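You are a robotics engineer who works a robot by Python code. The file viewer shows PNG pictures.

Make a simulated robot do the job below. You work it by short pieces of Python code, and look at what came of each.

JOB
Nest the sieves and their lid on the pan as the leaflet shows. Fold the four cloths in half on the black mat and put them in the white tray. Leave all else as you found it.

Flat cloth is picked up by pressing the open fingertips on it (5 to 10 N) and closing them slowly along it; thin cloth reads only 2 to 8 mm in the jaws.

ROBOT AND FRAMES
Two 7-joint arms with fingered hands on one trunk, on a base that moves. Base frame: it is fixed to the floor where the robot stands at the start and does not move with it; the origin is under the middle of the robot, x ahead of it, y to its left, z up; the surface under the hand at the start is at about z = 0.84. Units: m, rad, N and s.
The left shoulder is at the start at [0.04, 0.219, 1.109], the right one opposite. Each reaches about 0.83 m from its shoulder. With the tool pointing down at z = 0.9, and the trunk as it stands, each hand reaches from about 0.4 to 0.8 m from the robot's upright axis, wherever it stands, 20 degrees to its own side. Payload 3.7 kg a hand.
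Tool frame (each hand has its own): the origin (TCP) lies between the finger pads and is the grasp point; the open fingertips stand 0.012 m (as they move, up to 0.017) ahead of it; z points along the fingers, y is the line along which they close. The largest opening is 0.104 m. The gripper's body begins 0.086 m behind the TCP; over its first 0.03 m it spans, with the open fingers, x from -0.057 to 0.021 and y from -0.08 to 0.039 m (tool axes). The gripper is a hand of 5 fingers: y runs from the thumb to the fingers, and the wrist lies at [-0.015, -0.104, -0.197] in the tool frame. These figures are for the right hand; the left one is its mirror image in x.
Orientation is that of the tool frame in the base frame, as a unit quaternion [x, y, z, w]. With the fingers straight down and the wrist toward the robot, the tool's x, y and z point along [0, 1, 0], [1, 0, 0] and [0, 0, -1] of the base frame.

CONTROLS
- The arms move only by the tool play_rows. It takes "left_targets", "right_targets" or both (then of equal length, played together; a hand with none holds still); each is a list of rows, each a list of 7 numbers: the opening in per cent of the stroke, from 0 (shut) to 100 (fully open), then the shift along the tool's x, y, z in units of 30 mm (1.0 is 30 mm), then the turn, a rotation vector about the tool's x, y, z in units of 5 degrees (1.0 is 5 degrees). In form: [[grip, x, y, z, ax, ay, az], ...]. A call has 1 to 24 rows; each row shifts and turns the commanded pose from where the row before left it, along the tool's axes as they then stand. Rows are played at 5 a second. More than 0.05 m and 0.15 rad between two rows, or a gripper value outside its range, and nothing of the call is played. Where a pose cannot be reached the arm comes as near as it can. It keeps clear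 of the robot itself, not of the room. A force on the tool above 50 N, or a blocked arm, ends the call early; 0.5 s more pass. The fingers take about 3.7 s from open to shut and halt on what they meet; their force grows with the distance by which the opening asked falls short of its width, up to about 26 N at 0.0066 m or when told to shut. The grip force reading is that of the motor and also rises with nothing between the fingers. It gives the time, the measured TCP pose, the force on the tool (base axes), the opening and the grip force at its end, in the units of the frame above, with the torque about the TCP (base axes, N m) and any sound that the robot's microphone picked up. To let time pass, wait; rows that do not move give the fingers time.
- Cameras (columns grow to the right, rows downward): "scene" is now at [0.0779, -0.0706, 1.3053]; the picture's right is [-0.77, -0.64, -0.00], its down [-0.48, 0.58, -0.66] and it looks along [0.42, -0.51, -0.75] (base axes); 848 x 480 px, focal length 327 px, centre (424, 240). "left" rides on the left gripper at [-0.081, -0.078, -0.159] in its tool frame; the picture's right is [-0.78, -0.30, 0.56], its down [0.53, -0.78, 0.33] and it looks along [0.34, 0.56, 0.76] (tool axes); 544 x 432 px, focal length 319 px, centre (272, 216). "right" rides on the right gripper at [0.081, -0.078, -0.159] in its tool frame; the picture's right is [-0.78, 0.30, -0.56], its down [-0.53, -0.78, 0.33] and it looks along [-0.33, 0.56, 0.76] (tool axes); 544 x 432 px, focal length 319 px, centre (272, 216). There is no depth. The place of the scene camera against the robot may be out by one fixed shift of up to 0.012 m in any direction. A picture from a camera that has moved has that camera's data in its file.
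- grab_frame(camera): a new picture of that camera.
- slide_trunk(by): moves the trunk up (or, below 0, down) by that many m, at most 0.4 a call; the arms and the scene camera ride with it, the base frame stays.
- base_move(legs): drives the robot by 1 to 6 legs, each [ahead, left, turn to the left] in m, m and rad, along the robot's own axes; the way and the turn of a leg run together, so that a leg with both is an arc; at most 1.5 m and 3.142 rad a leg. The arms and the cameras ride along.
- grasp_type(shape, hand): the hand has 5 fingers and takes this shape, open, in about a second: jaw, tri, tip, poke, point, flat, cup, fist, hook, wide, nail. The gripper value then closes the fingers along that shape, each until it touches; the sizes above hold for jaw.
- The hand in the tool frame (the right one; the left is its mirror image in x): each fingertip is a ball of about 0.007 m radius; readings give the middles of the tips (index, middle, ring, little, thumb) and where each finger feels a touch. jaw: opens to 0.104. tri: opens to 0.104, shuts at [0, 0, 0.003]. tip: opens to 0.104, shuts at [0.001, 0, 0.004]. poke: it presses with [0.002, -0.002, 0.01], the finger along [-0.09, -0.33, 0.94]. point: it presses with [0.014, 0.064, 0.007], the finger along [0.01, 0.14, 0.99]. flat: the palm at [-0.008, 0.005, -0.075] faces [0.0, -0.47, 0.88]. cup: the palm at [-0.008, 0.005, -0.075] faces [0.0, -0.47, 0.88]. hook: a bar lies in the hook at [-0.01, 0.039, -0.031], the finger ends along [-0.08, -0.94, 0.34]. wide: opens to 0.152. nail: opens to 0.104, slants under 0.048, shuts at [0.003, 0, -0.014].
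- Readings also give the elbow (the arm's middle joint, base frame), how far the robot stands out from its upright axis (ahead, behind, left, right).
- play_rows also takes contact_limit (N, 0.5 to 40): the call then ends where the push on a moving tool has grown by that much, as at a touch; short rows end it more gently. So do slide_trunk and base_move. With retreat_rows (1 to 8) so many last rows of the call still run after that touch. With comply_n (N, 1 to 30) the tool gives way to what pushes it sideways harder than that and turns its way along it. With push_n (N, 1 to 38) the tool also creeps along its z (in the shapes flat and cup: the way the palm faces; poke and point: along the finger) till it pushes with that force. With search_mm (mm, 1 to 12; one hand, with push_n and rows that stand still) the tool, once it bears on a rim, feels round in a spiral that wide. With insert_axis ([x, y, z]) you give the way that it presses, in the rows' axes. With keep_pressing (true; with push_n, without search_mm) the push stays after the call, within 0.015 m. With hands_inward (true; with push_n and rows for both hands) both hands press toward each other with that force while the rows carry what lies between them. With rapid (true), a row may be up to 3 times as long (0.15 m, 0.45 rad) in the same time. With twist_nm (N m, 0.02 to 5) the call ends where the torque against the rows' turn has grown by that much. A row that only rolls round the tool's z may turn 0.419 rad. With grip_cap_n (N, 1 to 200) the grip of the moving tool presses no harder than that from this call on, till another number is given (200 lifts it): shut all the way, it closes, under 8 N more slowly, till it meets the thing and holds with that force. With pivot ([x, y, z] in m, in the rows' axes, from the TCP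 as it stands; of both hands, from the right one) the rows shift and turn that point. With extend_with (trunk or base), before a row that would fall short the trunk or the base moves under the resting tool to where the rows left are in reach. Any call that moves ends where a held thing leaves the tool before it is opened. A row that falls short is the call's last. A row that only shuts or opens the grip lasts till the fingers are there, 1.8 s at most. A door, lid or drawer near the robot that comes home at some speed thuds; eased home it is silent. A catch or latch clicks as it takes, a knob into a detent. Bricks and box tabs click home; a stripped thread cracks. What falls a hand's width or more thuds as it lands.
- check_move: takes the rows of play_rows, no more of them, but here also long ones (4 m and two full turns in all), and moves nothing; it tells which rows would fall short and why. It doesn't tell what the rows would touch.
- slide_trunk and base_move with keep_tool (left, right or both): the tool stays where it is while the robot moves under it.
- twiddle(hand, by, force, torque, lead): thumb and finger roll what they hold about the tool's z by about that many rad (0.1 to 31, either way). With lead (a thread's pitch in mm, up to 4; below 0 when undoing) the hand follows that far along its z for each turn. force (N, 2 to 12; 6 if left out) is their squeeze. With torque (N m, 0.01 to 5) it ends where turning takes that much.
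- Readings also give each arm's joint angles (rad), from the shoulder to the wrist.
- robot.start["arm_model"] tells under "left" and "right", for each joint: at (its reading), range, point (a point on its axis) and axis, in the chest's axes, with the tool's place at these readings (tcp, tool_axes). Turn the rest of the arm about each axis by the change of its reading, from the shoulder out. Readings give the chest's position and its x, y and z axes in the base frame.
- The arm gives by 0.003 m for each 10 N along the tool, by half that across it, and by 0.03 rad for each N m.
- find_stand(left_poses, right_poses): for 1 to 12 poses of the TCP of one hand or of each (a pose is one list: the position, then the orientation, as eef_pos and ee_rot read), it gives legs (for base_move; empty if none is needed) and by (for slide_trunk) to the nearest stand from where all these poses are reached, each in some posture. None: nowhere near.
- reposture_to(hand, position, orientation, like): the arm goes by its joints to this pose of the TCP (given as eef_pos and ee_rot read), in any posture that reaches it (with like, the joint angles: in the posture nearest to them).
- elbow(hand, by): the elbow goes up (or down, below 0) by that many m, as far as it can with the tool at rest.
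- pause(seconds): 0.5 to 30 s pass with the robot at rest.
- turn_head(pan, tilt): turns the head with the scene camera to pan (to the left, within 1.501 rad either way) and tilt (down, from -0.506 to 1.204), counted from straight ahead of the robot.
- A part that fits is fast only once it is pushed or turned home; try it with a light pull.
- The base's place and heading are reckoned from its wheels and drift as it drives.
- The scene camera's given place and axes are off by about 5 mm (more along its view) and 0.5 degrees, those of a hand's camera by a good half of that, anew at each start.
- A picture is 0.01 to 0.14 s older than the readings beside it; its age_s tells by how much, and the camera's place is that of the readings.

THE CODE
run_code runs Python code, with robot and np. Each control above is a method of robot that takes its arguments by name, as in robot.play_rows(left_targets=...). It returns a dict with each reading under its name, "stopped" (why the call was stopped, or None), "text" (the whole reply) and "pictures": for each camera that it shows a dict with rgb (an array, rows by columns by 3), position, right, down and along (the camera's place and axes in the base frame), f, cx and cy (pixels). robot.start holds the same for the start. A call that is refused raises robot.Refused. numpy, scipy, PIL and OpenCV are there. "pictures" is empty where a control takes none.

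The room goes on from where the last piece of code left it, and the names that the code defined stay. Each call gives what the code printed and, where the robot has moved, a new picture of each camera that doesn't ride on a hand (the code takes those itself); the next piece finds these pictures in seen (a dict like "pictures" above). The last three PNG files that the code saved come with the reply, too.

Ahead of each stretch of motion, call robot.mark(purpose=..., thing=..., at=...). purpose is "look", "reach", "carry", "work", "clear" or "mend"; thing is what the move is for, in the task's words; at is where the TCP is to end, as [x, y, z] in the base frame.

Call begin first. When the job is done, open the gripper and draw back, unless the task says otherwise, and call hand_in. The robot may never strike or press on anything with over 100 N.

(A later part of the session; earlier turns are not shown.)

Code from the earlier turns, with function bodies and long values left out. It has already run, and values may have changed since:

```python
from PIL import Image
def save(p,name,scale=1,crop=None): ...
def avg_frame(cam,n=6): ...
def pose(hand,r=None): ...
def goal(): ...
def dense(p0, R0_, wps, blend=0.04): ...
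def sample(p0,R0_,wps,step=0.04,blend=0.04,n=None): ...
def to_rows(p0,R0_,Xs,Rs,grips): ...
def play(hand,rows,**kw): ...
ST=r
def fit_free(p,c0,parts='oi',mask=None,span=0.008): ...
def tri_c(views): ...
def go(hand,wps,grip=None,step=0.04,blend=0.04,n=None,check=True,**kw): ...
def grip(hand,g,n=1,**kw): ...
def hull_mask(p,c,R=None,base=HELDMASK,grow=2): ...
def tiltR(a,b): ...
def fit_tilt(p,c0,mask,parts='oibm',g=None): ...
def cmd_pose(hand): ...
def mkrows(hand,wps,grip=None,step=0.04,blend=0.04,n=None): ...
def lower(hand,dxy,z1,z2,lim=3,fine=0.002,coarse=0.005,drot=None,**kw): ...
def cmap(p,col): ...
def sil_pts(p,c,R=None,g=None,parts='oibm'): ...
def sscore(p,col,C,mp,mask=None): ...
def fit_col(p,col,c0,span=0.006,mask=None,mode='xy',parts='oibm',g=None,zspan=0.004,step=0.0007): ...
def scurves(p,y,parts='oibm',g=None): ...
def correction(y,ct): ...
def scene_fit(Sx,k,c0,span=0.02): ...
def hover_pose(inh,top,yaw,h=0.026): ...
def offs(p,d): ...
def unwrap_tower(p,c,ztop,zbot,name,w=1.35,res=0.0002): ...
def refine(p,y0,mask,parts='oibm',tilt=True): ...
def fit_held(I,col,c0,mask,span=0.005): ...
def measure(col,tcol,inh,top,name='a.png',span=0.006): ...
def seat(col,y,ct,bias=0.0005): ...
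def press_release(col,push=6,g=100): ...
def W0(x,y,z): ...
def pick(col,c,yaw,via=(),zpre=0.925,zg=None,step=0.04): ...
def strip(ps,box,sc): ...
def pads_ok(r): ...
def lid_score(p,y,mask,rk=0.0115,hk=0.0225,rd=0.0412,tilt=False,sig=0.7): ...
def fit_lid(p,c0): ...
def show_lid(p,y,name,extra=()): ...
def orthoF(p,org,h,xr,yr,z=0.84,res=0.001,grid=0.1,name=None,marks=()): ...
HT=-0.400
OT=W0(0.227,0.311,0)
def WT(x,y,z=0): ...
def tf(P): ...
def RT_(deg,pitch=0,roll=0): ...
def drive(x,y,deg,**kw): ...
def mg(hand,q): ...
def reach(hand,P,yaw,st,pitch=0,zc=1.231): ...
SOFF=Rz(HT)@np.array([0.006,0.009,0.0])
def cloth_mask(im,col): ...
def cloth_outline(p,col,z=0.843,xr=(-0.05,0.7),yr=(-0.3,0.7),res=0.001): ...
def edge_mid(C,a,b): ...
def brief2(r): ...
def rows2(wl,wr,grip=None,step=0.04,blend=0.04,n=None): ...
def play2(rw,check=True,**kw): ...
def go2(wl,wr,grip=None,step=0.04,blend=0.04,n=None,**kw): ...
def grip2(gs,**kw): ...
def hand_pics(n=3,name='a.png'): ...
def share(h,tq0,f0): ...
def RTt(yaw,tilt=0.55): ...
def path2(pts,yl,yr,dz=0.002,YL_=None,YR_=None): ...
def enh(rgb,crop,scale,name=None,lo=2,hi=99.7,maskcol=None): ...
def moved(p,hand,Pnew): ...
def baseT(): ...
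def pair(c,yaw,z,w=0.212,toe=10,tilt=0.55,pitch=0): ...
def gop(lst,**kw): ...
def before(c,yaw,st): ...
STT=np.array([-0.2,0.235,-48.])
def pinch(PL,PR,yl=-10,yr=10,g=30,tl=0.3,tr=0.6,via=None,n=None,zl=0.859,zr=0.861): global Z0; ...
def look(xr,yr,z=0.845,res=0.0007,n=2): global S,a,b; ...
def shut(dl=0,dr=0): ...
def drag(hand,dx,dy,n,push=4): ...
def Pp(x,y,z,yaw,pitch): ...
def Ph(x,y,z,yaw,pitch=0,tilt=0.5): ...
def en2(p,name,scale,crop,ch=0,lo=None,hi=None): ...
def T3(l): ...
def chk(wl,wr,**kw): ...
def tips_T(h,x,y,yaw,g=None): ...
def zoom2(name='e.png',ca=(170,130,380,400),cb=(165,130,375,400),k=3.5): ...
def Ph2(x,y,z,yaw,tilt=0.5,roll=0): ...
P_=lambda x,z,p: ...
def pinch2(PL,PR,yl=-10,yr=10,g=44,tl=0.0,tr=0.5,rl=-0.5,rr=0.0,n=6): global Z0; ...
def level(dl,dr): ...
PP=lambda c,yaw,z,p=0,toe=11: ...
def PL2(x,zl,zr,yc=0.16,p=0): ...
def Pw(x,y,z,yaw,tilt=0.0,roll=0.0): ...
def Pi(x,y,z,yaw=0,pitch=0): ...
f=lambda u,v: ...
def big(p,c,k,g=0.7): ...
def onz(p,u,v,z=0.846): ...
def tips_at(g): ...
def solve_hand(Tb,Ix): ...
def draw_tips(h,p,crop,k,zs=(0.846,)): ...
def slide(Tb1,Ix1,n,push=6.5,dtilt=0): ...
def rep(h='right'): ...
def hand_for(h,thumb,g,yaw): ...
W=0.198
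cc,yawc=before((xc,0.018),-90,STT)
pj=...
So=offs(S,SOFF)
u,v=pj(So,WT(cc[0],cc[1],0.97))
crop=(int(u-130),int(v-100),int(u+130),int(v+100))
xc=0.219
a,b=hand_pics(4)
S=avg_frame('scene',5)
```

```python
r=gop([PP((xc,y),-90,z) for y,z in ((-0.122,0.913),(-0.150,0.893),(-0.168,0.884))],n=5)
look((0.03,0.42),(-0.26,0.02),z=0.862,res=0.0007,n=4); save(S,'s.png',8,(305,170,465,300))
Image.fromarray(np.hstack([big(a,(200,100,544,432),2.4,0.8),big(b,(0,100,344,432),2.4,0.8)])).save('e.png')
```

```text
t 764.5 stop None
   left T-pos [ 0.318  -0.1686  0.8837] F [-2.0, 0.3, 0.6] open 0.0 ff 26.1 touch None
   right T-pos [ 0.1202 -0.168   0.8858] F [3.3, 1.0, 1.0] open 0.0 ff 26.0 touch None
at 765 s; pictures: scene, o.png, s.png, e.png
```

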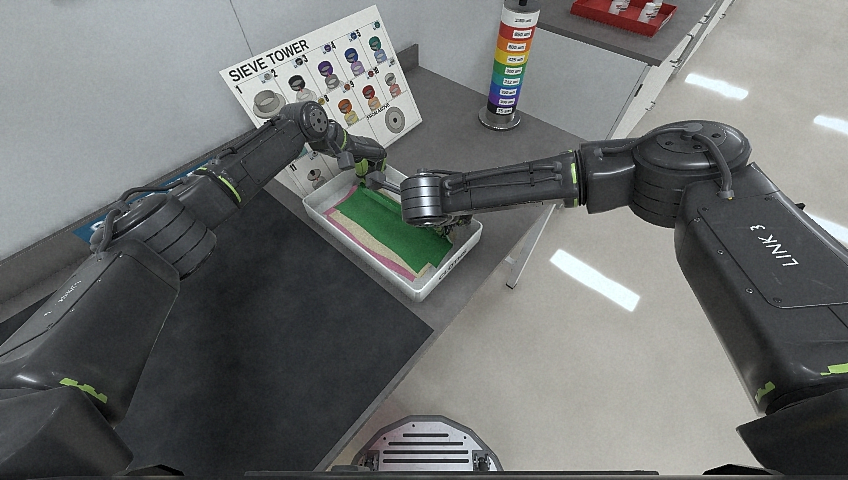

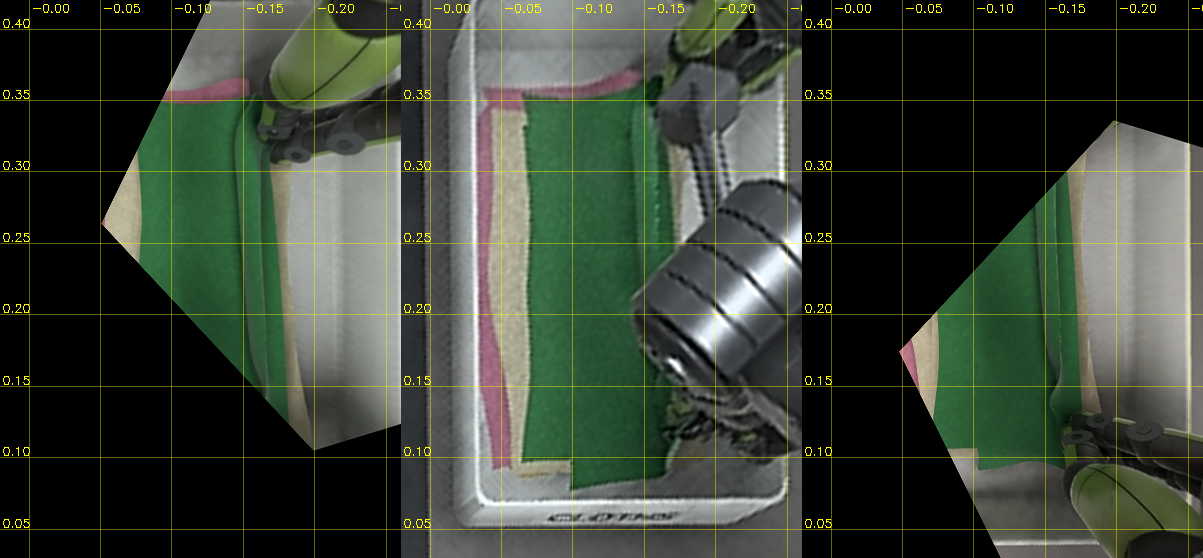

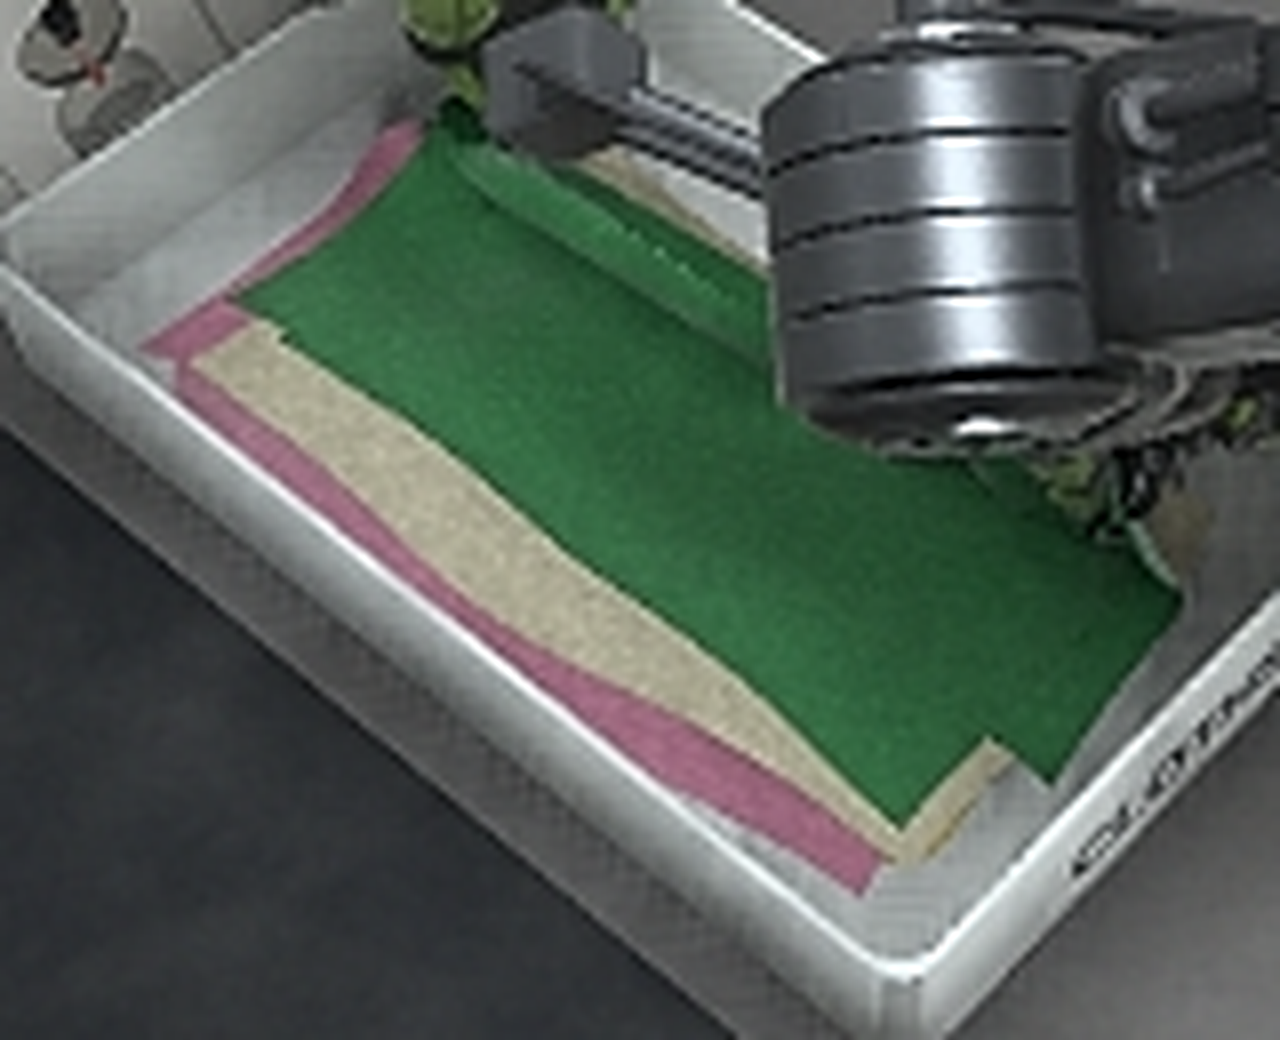

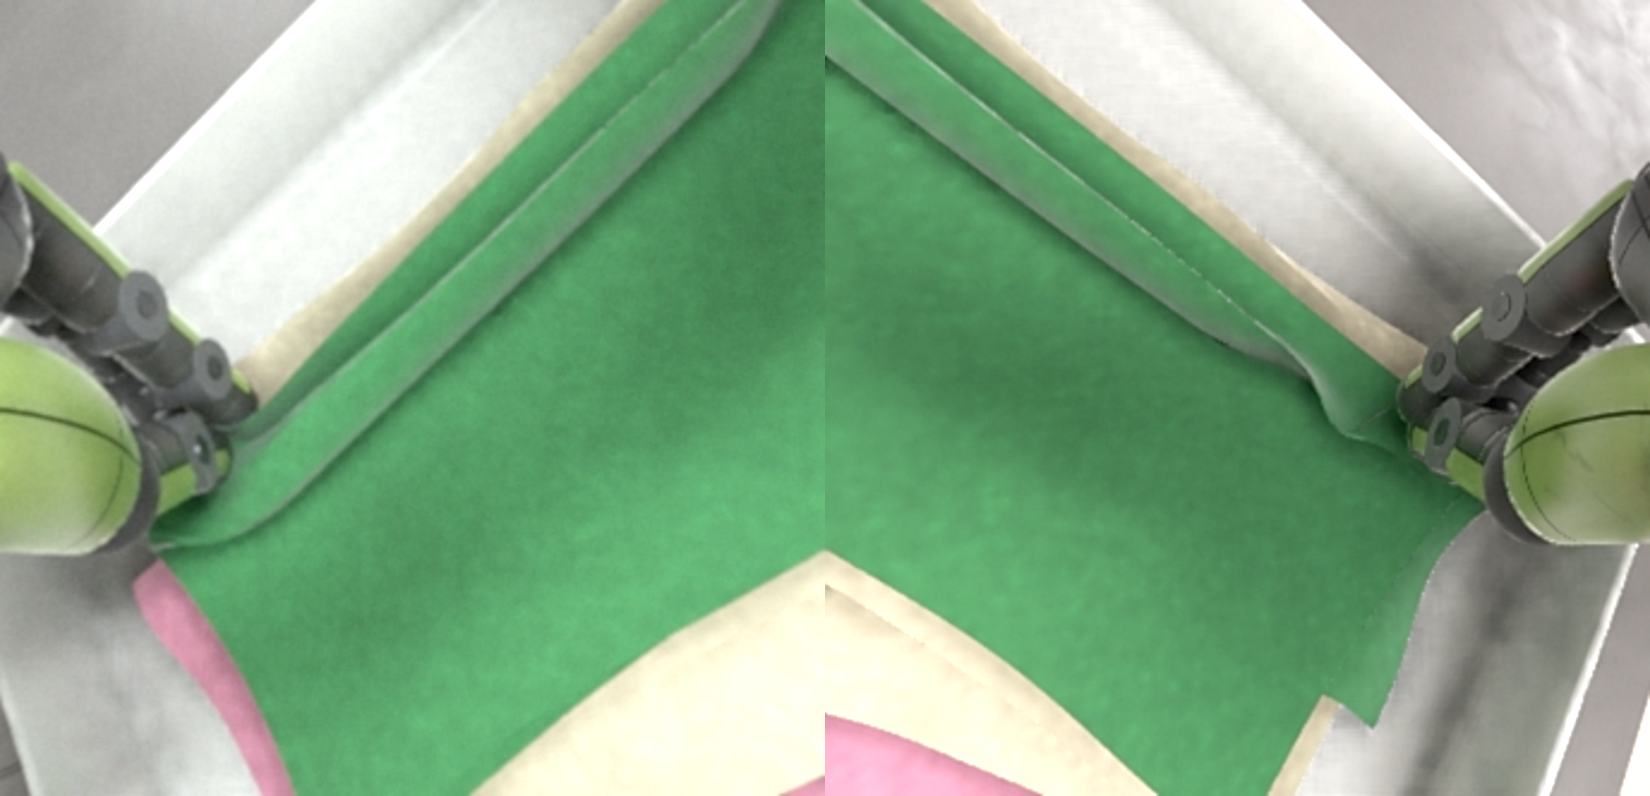

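```python
up=[(-0.158,0.915,-6),(-0.128,0.945,-12),(-0.095,0.960,-16),(-0.070,0.966,-18)]
for sc in (1,1.6):
    L=[PP((xc,y),-90,z,p*sc) for y,z,p in up+[(-0.10,0.955,-18),(-0.135,0.925,-18),(-0.15,0.89,-18)]]
    rw=rows2([l[0] for l in L],[l[1] for l in L],None,0.04,0.04,None)
    print(len(rw['left']),robot.check_move(left_targets=rw['left'],right_targets=rw['right'])['text'])
print(ST['left_joint angles'],ST['right_joint angles'])
print([j['range'] for j in robot.start['arm_model']['right']['joints']] if 'joints' in robot.start['arm_model']['right'] else robot.start['arm_model']['right'])
print(tf(np.array(ST['right_elbow'])),tf(np.array(ST['left_elbow'])))
```

```text
Traceback (most recent call last):
  File "code279", line 4, in <module>
    rw=rows2([l[0] for l in L],[l[1] for l in L],None,0.04,0.04,None)
  File "code85", line 11, in rows2
    out[h]=to_rows(*cp[h],Xs,Rs,[g(f) for f in fr] if callable(g) else [g]*n)
           ~~~~~~~^^^^^^^^^^^^^^^^^^^^^^^^^^^^^^^^^^^^^^^^^^^^^^^^^^^^^^^^^^^
  File "code26", line 30, in to_rows
    rows.append([float(g)]+L(R.T@(x-p)/0.03)+L(np.degrees(Rot.from_matrix(R.T@Rn).as_rotvec())/5)); p=x; R=Rn
                           ~^^^^^^^^^^^^^^^^
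TypeError: 'list' object is not callable
at 765 s; pictures: scene
```

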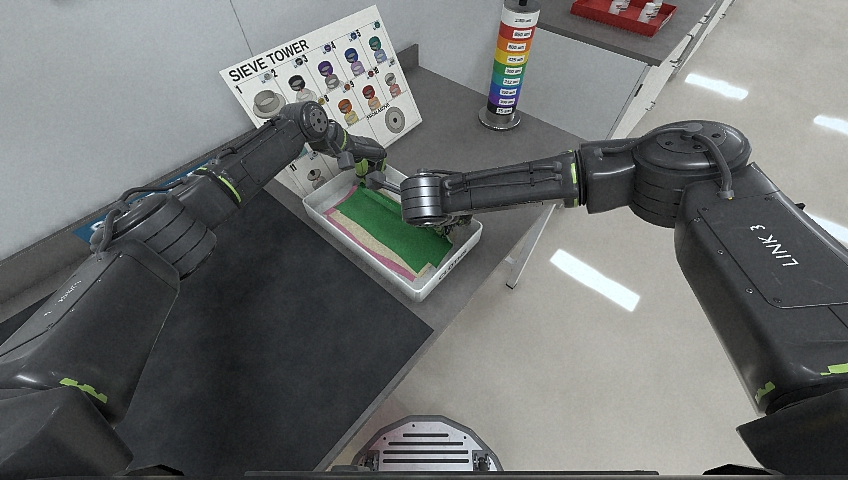

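```python
L=lambda v:[round(float(x),5) for x in v]
for sc in (1,1.6):
    pl_=[PP((xc,y),-90,z,p*sc) for y,z,p in up+[(-0.10,0.955,-18),(-0.135,0.925,-18),(-0.15,0.89,-18)]]
    rw=rows2([l[0] for l in pl_],[l[1] for l in pl_],None,0.04,0.04,None)
    print(len(rw['left']),robot.check_move(left_targets=rw['left'],right_targets=rw['right'])['text'])
print(ST['left_joint angles'],ST['right_joint angles'])
print(robot.start['arm_model']['right'])
print(tf(np.array(ST['right_elbow'])),tf(np.array(ST['left_elbow'])))
```

```text
9 every row is in reach
left fingertips at the last pose, as now bent (base frame): [[0.344, -0.318, 0.888], [0.358, -0.331, 0.885], [0.367, -0.354, 0.952], [0.377, -0.361, 0.956], [0.358, -0.32, 0.889]]
right fingertips at the last pose, as now bent (base frame): [[0.179, -0.251, 0.888], [0.161, -0.247, 0.888], [0.138, -0.258, 0.955], [0.126, -0.255, 0.958], [0.174, -0.245, 0.892]]
10 left hand would fall short: row 8, 9, 10 (row 8: the arm is stretched; short by 0.011 m and 0.0 rad; no clear posture reaches the last pose from here; it does with the base 0.1 m ahead and 0.0 to the left; it does with the tool turned by [-0.262, -0.367, -0.244] rad about the base axes; with extend_with the robot looks for a place from which the rows are in reach)
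left fingertips at the last pose, as now bent (base frame): [[0.344, -0.318, 0.888], [0.359, -0.33, 0.884], [0.362, -0.365, 0.947], [0.373, -0.372, 0.951], [0.358, -0.32, 0.89]]
right fingertips at the last pose, as now bent (base frame): [[0.18, -0.251, 0.888], [0.161, -0.246, 0.888], [0.134, -0.268, 0.95], [0.121, -0.266, 0.952], [0.174, -0.245, 0.892]]
[1.141, 0.361, -1.145, 0.85, 1.461, -0.944, -0.627] [1.45, 0.182, -1.904, 1.557, 0.853, -1.494, 2.086]
{'at': [2.50333, 0.43825, 1.43152, 1.95372, 1.33273, 1.4933, 0.73723], 'range': [[-1.15192, 2.96706], [-0.40143, 2.56563], [-2.56563, 2.56563], [0.03491, 2.51327], [-2.86234, 2.86234], [-2.00713, 2.00713], [-3.00197, 3.00197]], 'point': [[0.0389, -0.1485, 0.0009], [0.0389, -0.217, 0.001], [0.0902, -0.2572, 0.0704], [0.2026, -0.3691, 0.2271], [0.1596, -0.4468, 0.1912], [0.0527, -0.581, 0.0902], [0.0863, -0.5813, 0.0466]], 'axis': [[0.0, -1.0, 0.0019], [0.8038, -0.0012, -0.595], [0.5387, -0.4229, 0.7286], [0.7609, -0.1269, -0.6363], [-0.5367, -0.6742, -0.5074], [0.5338, -0.737, 0.4146], [0.6099, -0.0041, -0.7924]], 'slides': [False, False, False, False, False, False, False], 'tcp': [0.1591, -0.5671, -0.1061], 'tool_axes': [[-0.0014, 1.0, -0.0062], [0.9999, 0.0015, 0.0102], [0.0102, -0.0062, -0.9999]]}
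[-0.1595904  -0.19885836  1.19      ] [0.24634167 0.20510772 1.1149    ]
at 765 s; pictures: scene
```

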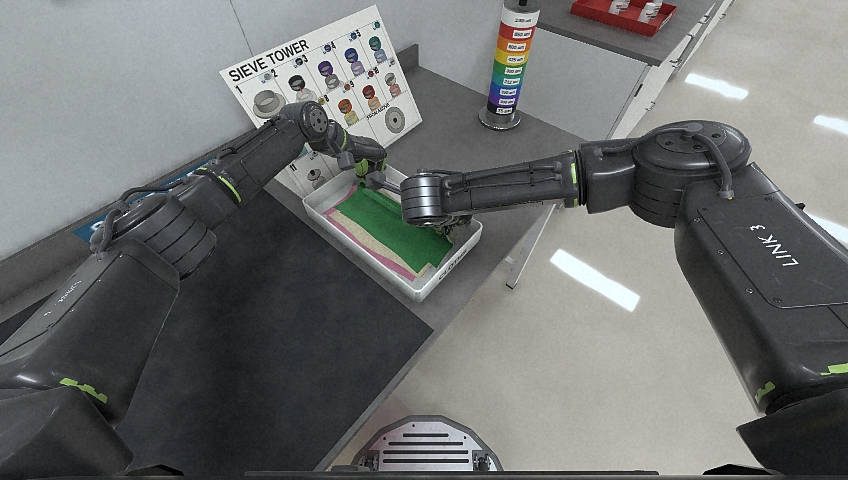

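```python
def PQ(y,z,pl,pr,yaw=-90,dzr=0):
    l=PP((xc,y),yaw,z,pl)[0]; r_=PP((xc,y),yaw,z+dzr,pr)[1]; return l,r_
robot.mark(purpose="mend",thing="green cloth",at=list(map(float,WT(xc-W/2,-0.15,0.89))))
r=gop([PQ(-0.158,0.915,-3,-8),PQ(-0.128,0.944,-6,-16),PQ(-0.095,0.958,-9,-24),PQ(-0.072,0.963,-10,-30)],n=7)
def see():
    global a,b,S,So
    a,b=hand_pics(4); S=avg_frame('scene',5); So=offs(S,SOFF)
    Image.fromarray(big(S,(305,170,465,300),8,0.8)).save('s.png')
    Image.fromarray(np.hstack([big(a,(200,100,544,432),2.4,0.8),big(b,(0,100,344,432),2.4,0.8)])).save('e.png')
see()
```

```text
t 766.6 stop None
   left T-pos [ 0.3187 -0.0721  0.9625] F [-1.2, 0.1, 0.5] open 0.0 ff 26.3 touch None
   right T-pos [ 0.1208 -0.0719  0.9654] F [2.4, 1.0, 0.5] open 0.0 ff 25.5 touch None
at 768 s; pictures: scene, a.png, s.png, e.png
```

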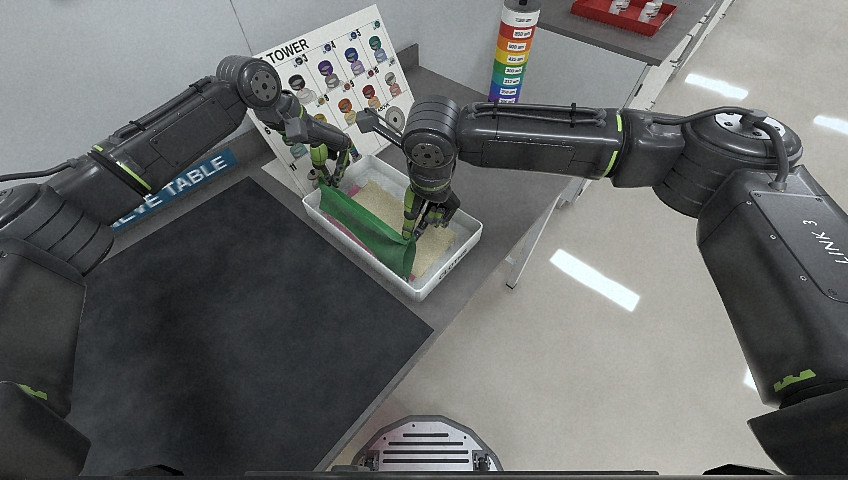

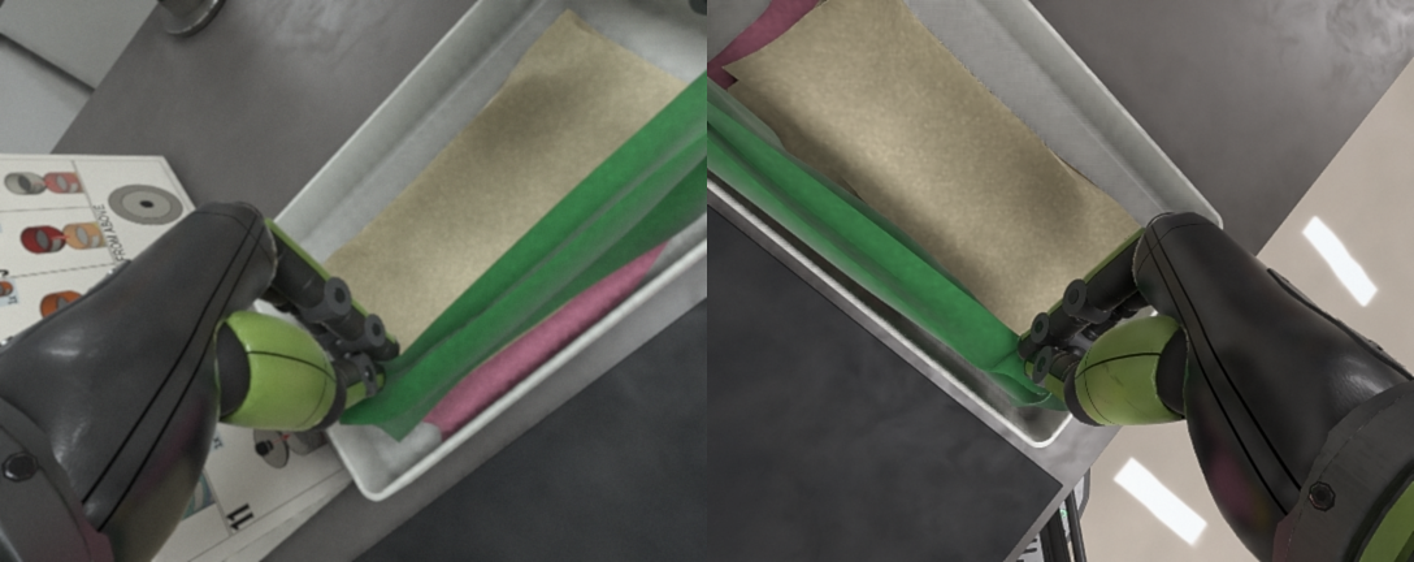

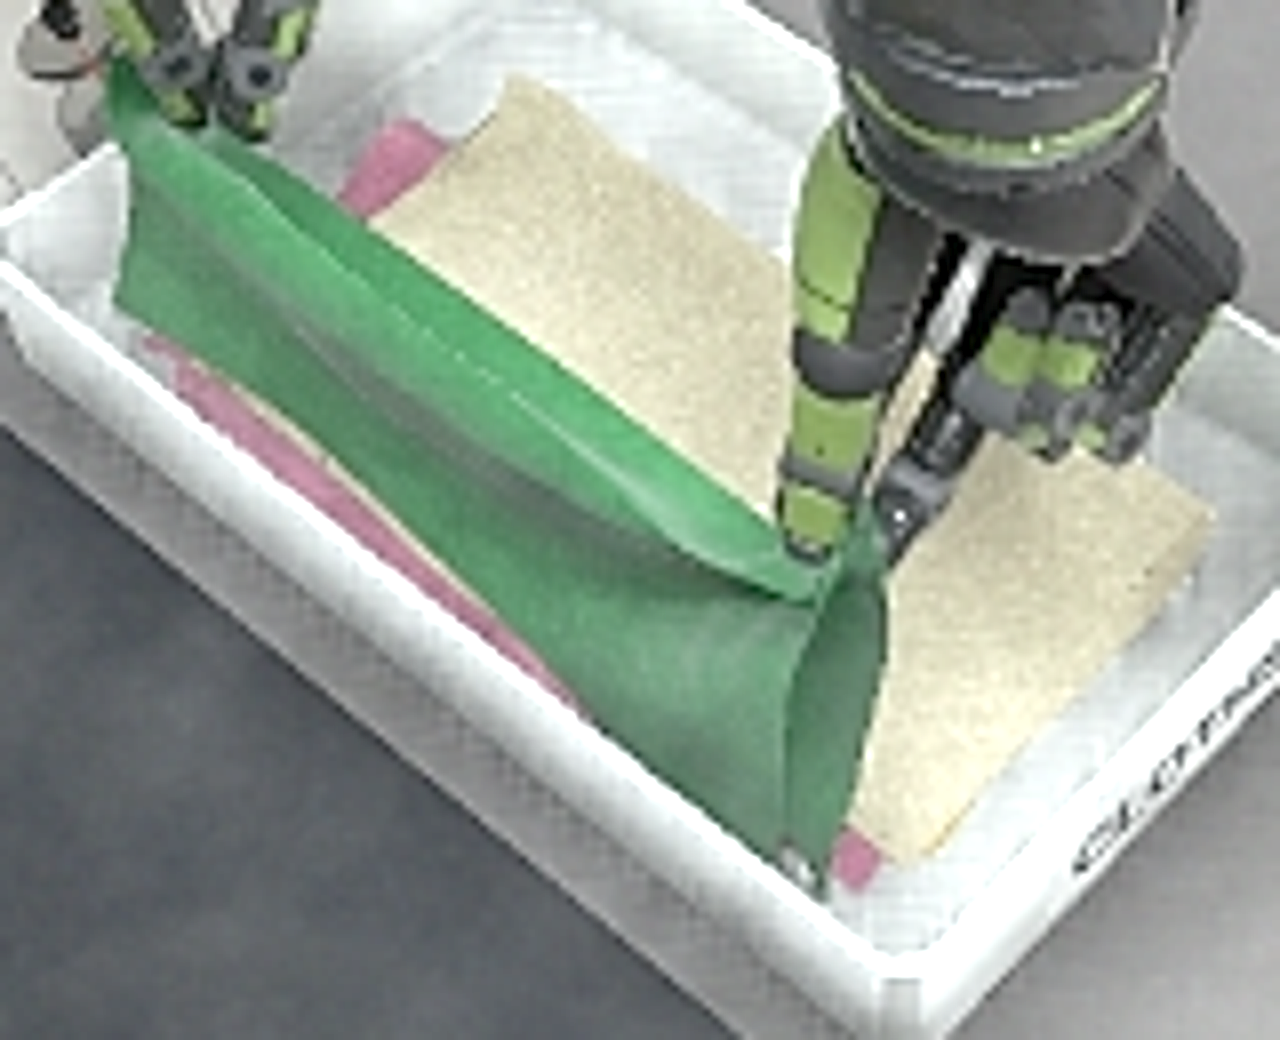

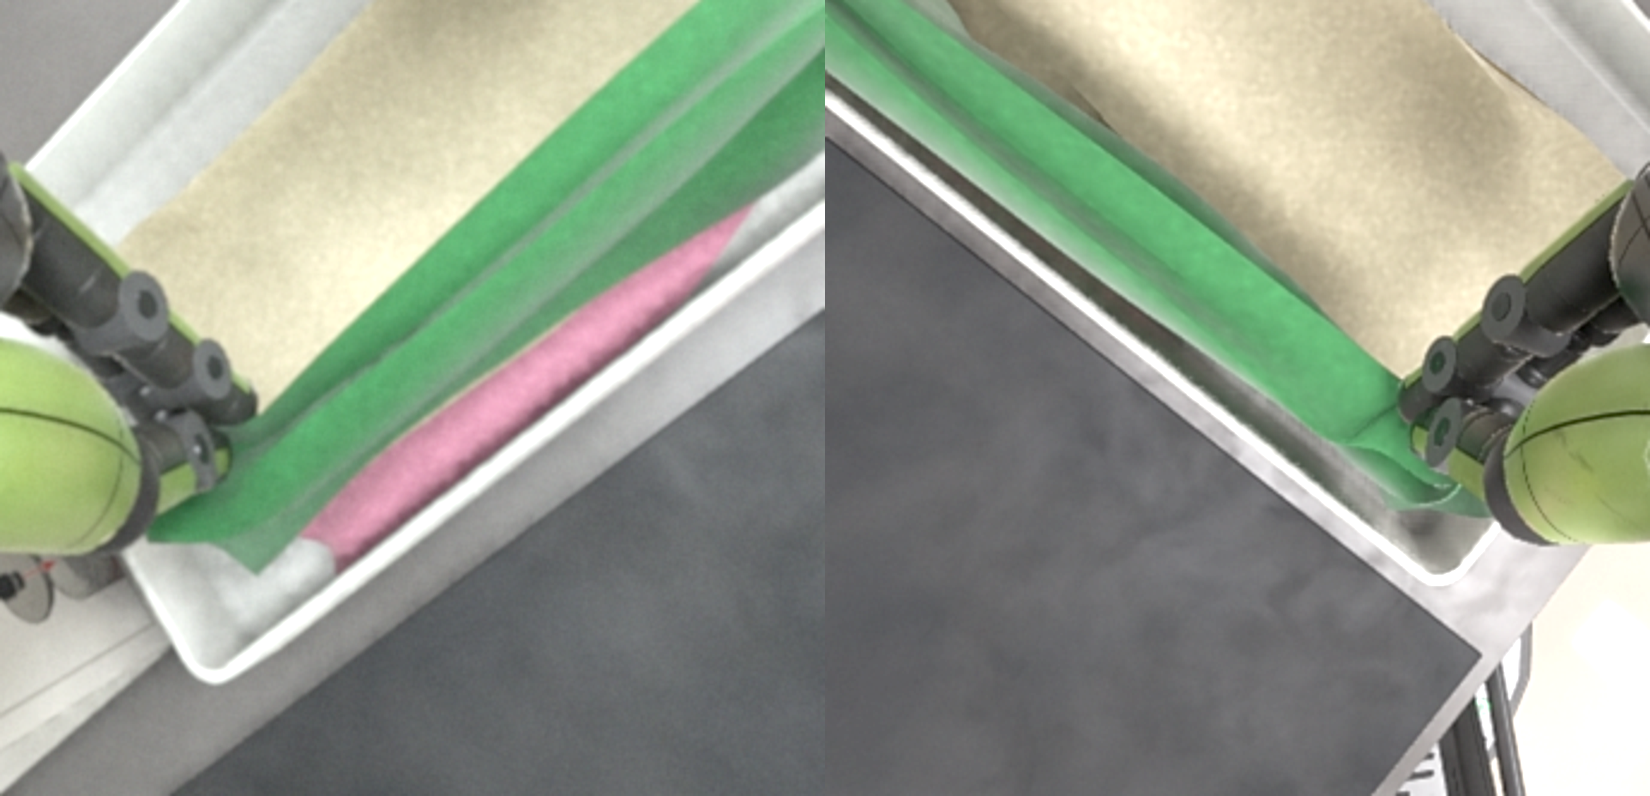

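```python
r=gop([PQ(-0.092,0.944,-10,-31),PQ(-0.118,0.920,-10,-33),PQ(-0.138,0.897,-10,-35),PQ(-0.146,0.886,-10,-35)],n=6)
see()
Image.fromarray(np.hstack([orthoF(p,OT,HT,(0.03,0.42),(-0.26,0.02),z=0.860,res=0.0007,grid=0.05) for p in (a,So,b)])).save('o.png')
```

```text
t 770.1 stop None
   left T-pos [ 0.318  -0.1476  0.8849] F [-1.8, 0.2, 0.7] open 0.0 ff 25.7 touch None
   right T-pos [ 0.1198 -0.146   0.8883] F [2.8, 0.9, 0.6] open 0.0 ff 25.6 touch None
at 770 s; pictures: scene, s.png, e.png, o.png
```

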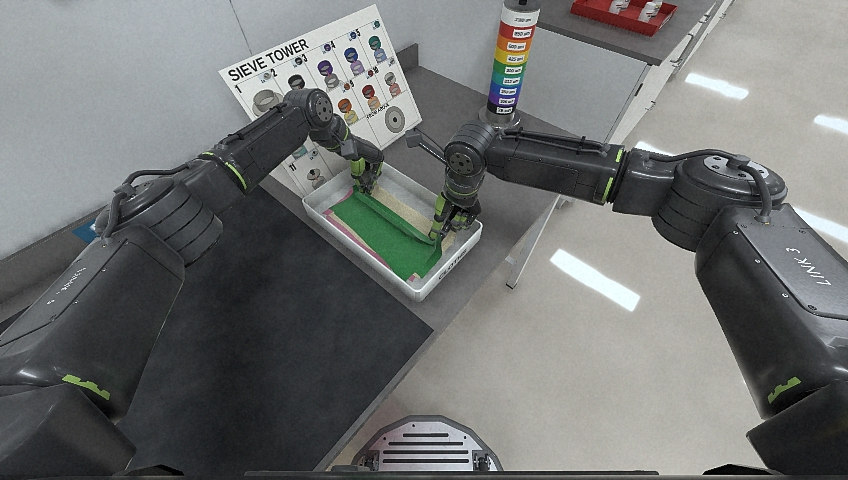

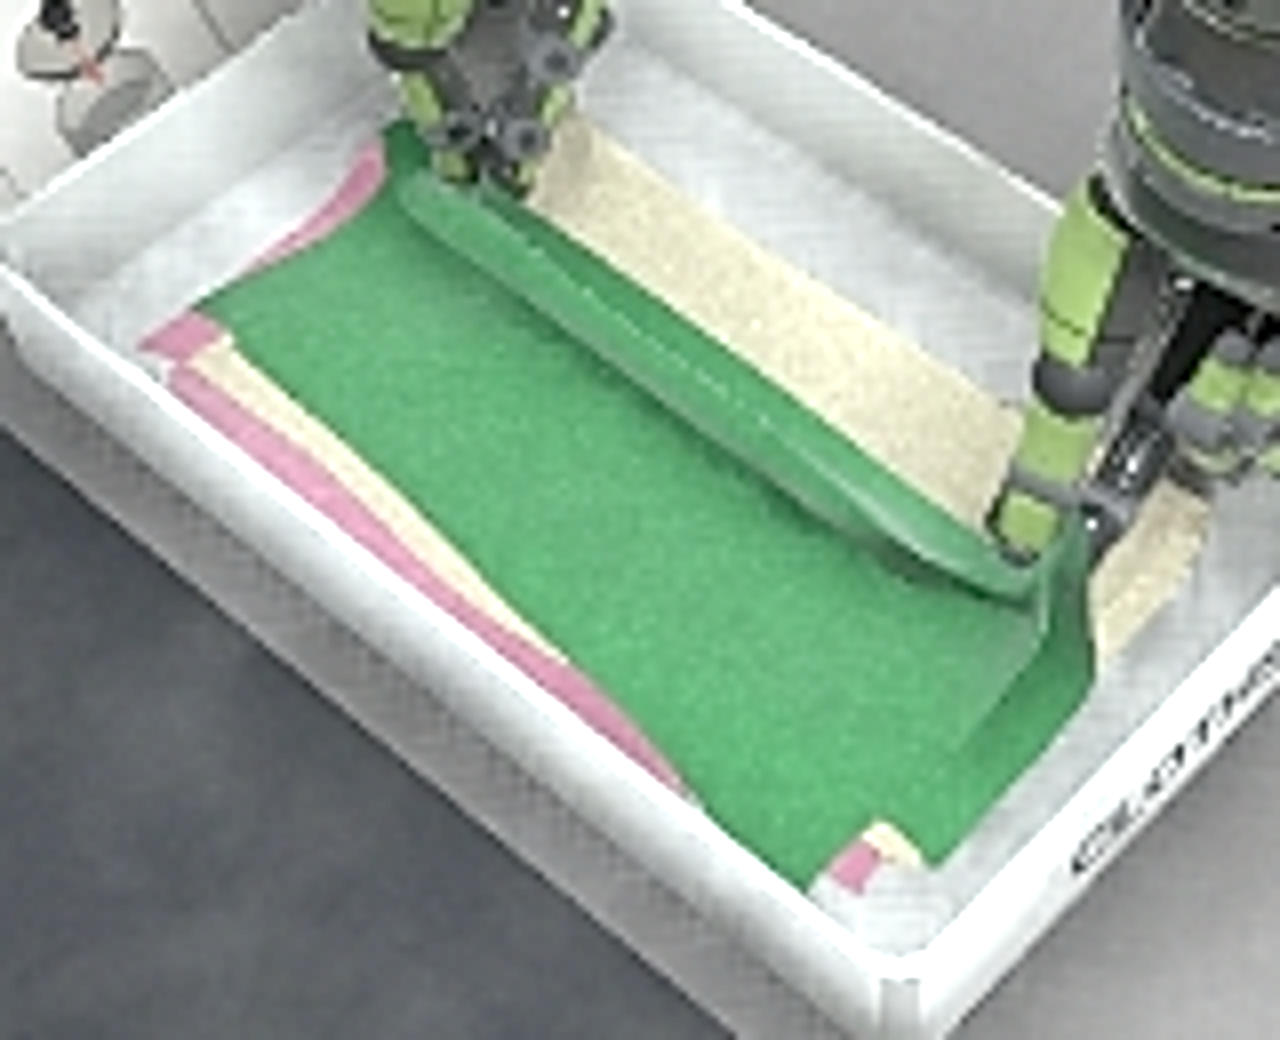

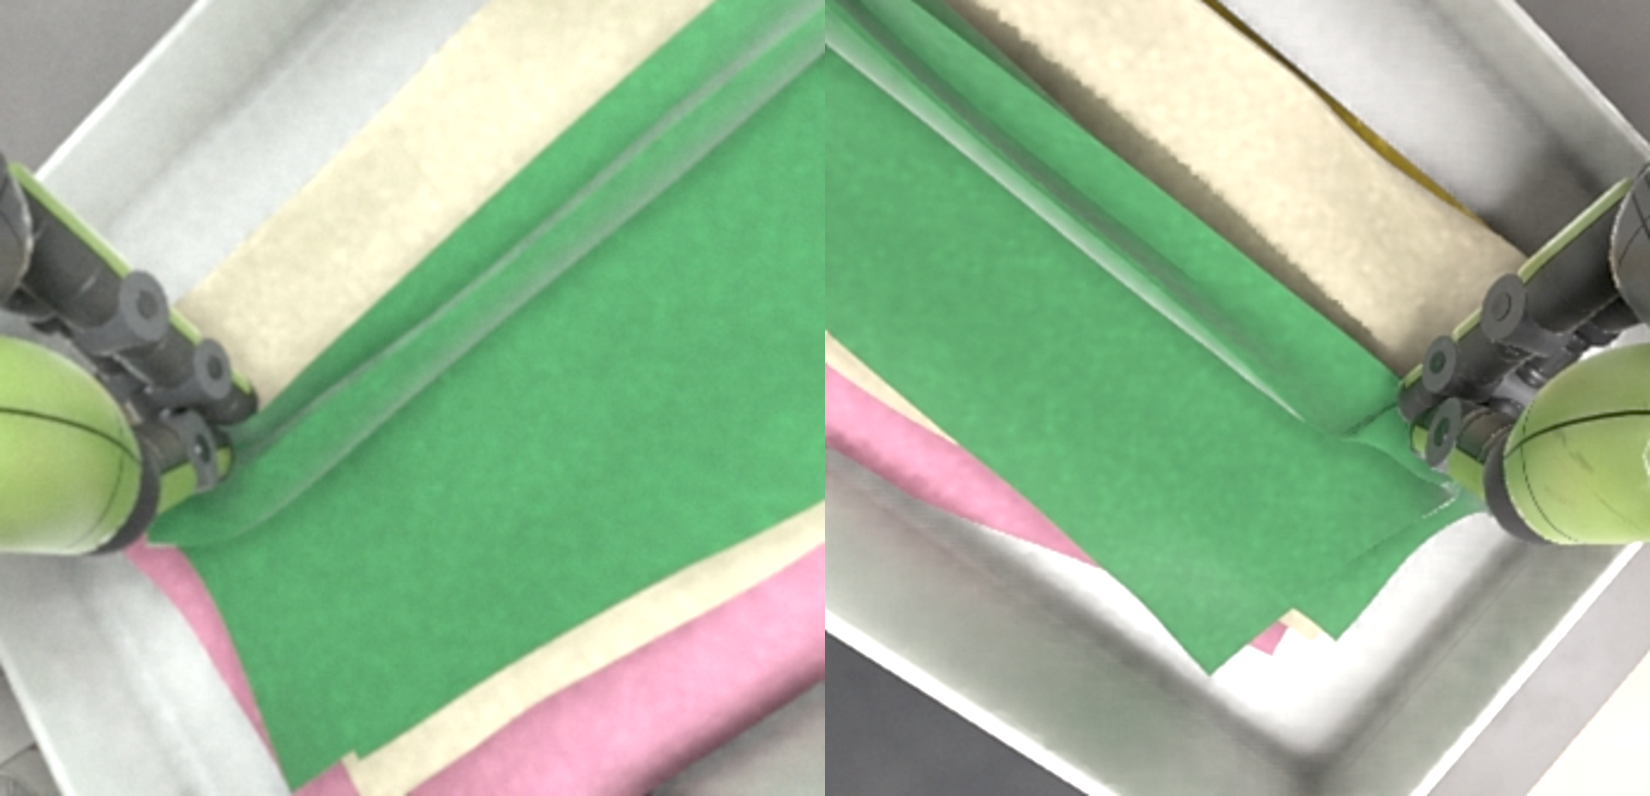

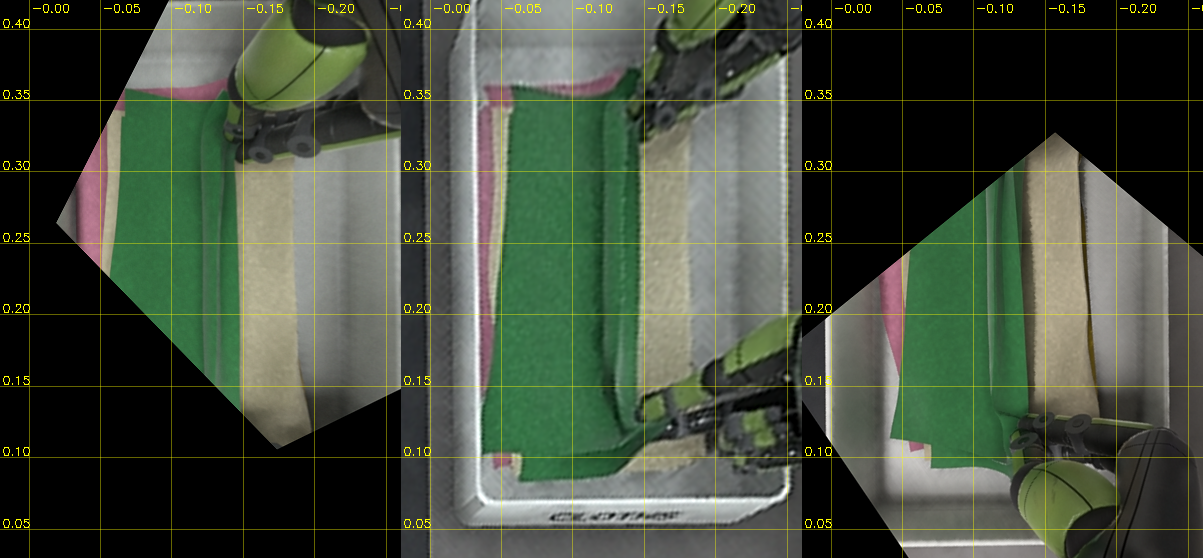

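```python
robot.mark(purpose="mend",thing="green cloth",at=list(map(float,WT(xc-W/2,-0.15,0.885))))
r=gop([PQ(-0.122,0.915,-10,-35),PQ(-0.094,0.945,-10,-35),PQ(-0.068,0.960,-10,-35),PQ(-0.054,0.961,-10,-35)],n=6)
see()
```

```text
t 771.8 stop None
   left T-pos [ 0.3182 -0.055   0.9605] F [-1.0, 0.1, 0.4] open 0.0 ff 26.5 touch None
   right T-pos [ 0.1201 -0.0542  0.9631] F [2.4, 1.3, 0.5] open 0.0 ff 26.3 touch None
at 773 s; pictures: scene, a.png, s.png, e.png
```

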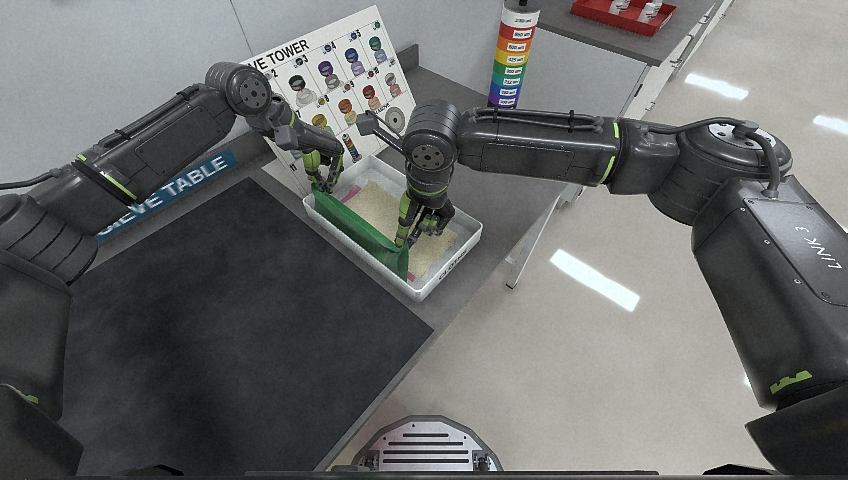

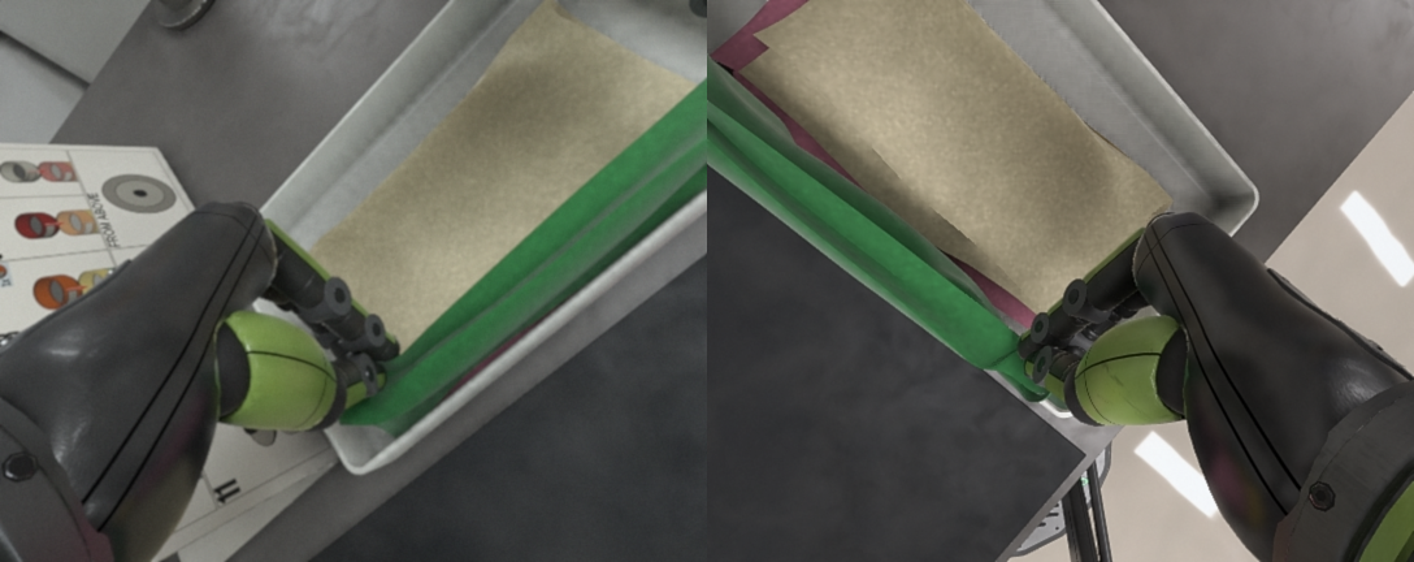

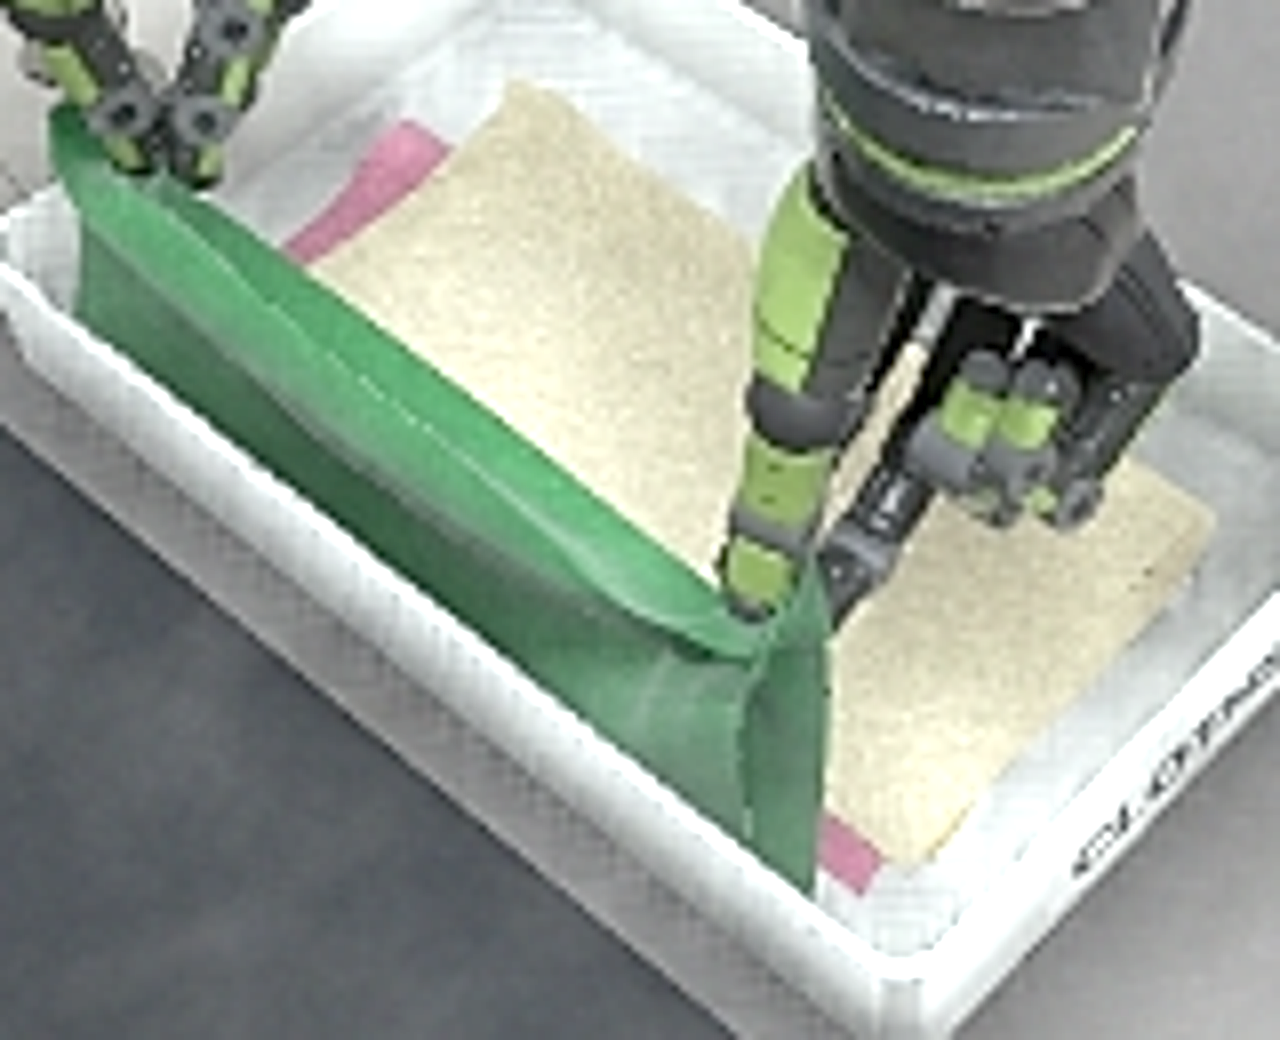

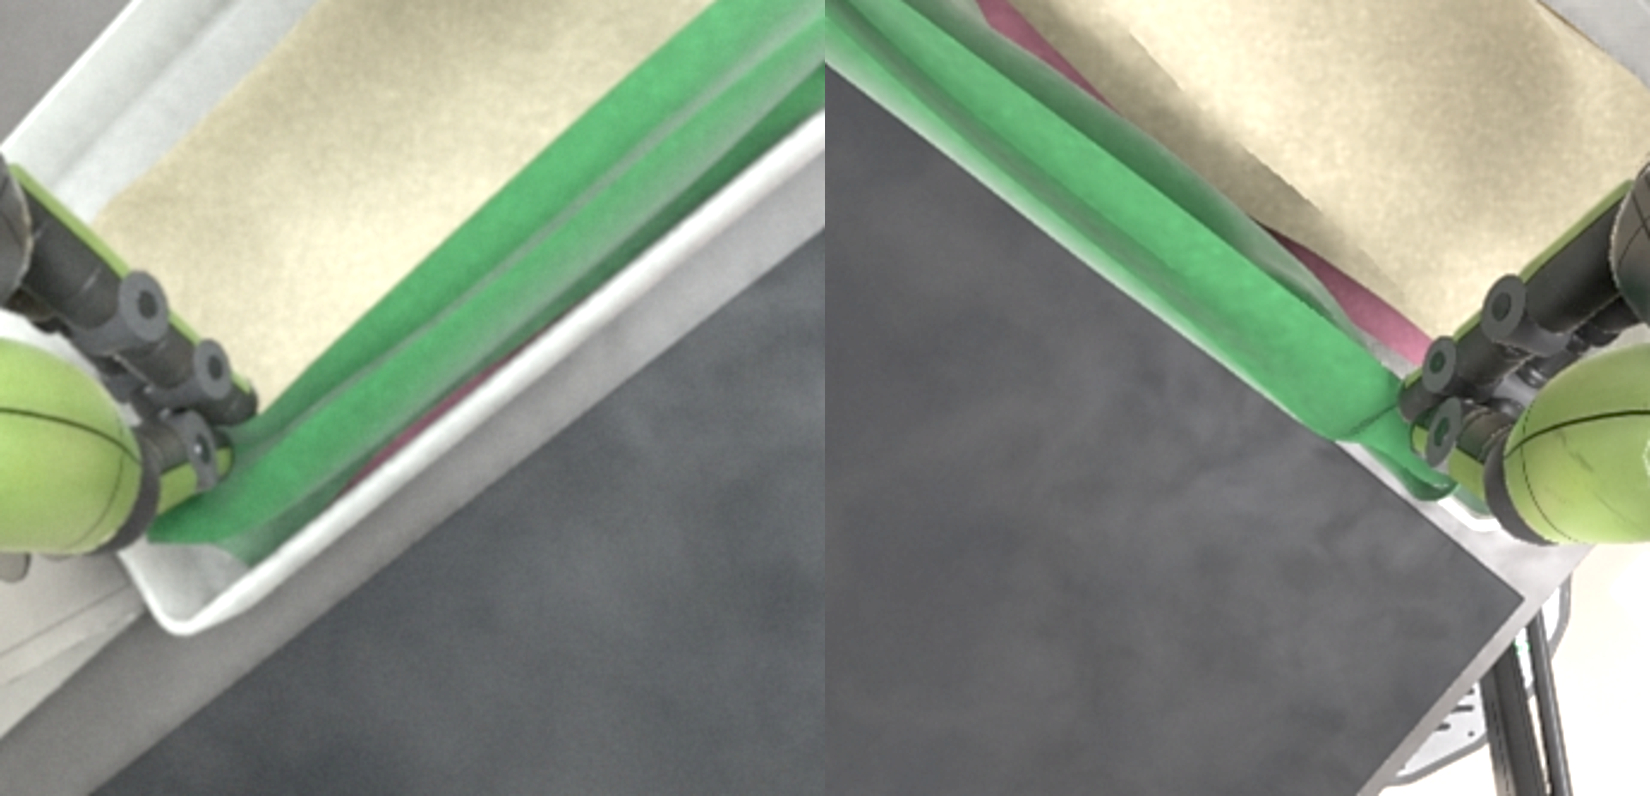

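```python
r=gop([PQ(-0.072,0.938,-10,-35),PQ(-0.098,0.909,-10,-35),PQ(-0.122,0.887,-10,-35)],n=6)
see()
Image.fromarray(np.hstack([orthoF(p,OT,HT,(0.03,0.42),(-0.26,0.02),z=0.855,res=0.0007,grid=0.05) for p in (a,So,b)])).save('o.png')
```

```text
t 774.2 stop None
   left T-pos [ 0.3177 -0.1228  0.8864] F [-1.8, 0.1, 0.4] open 0.0 ff 25.6 touch None
   right T-pos [ 0.1199 -0.1222  0.8889] F [2.6, 0.9, 0.8] open 0.0 ff 25.5 touch None
at 774 s; pictures: scene, s.png, e.png, o.png
```

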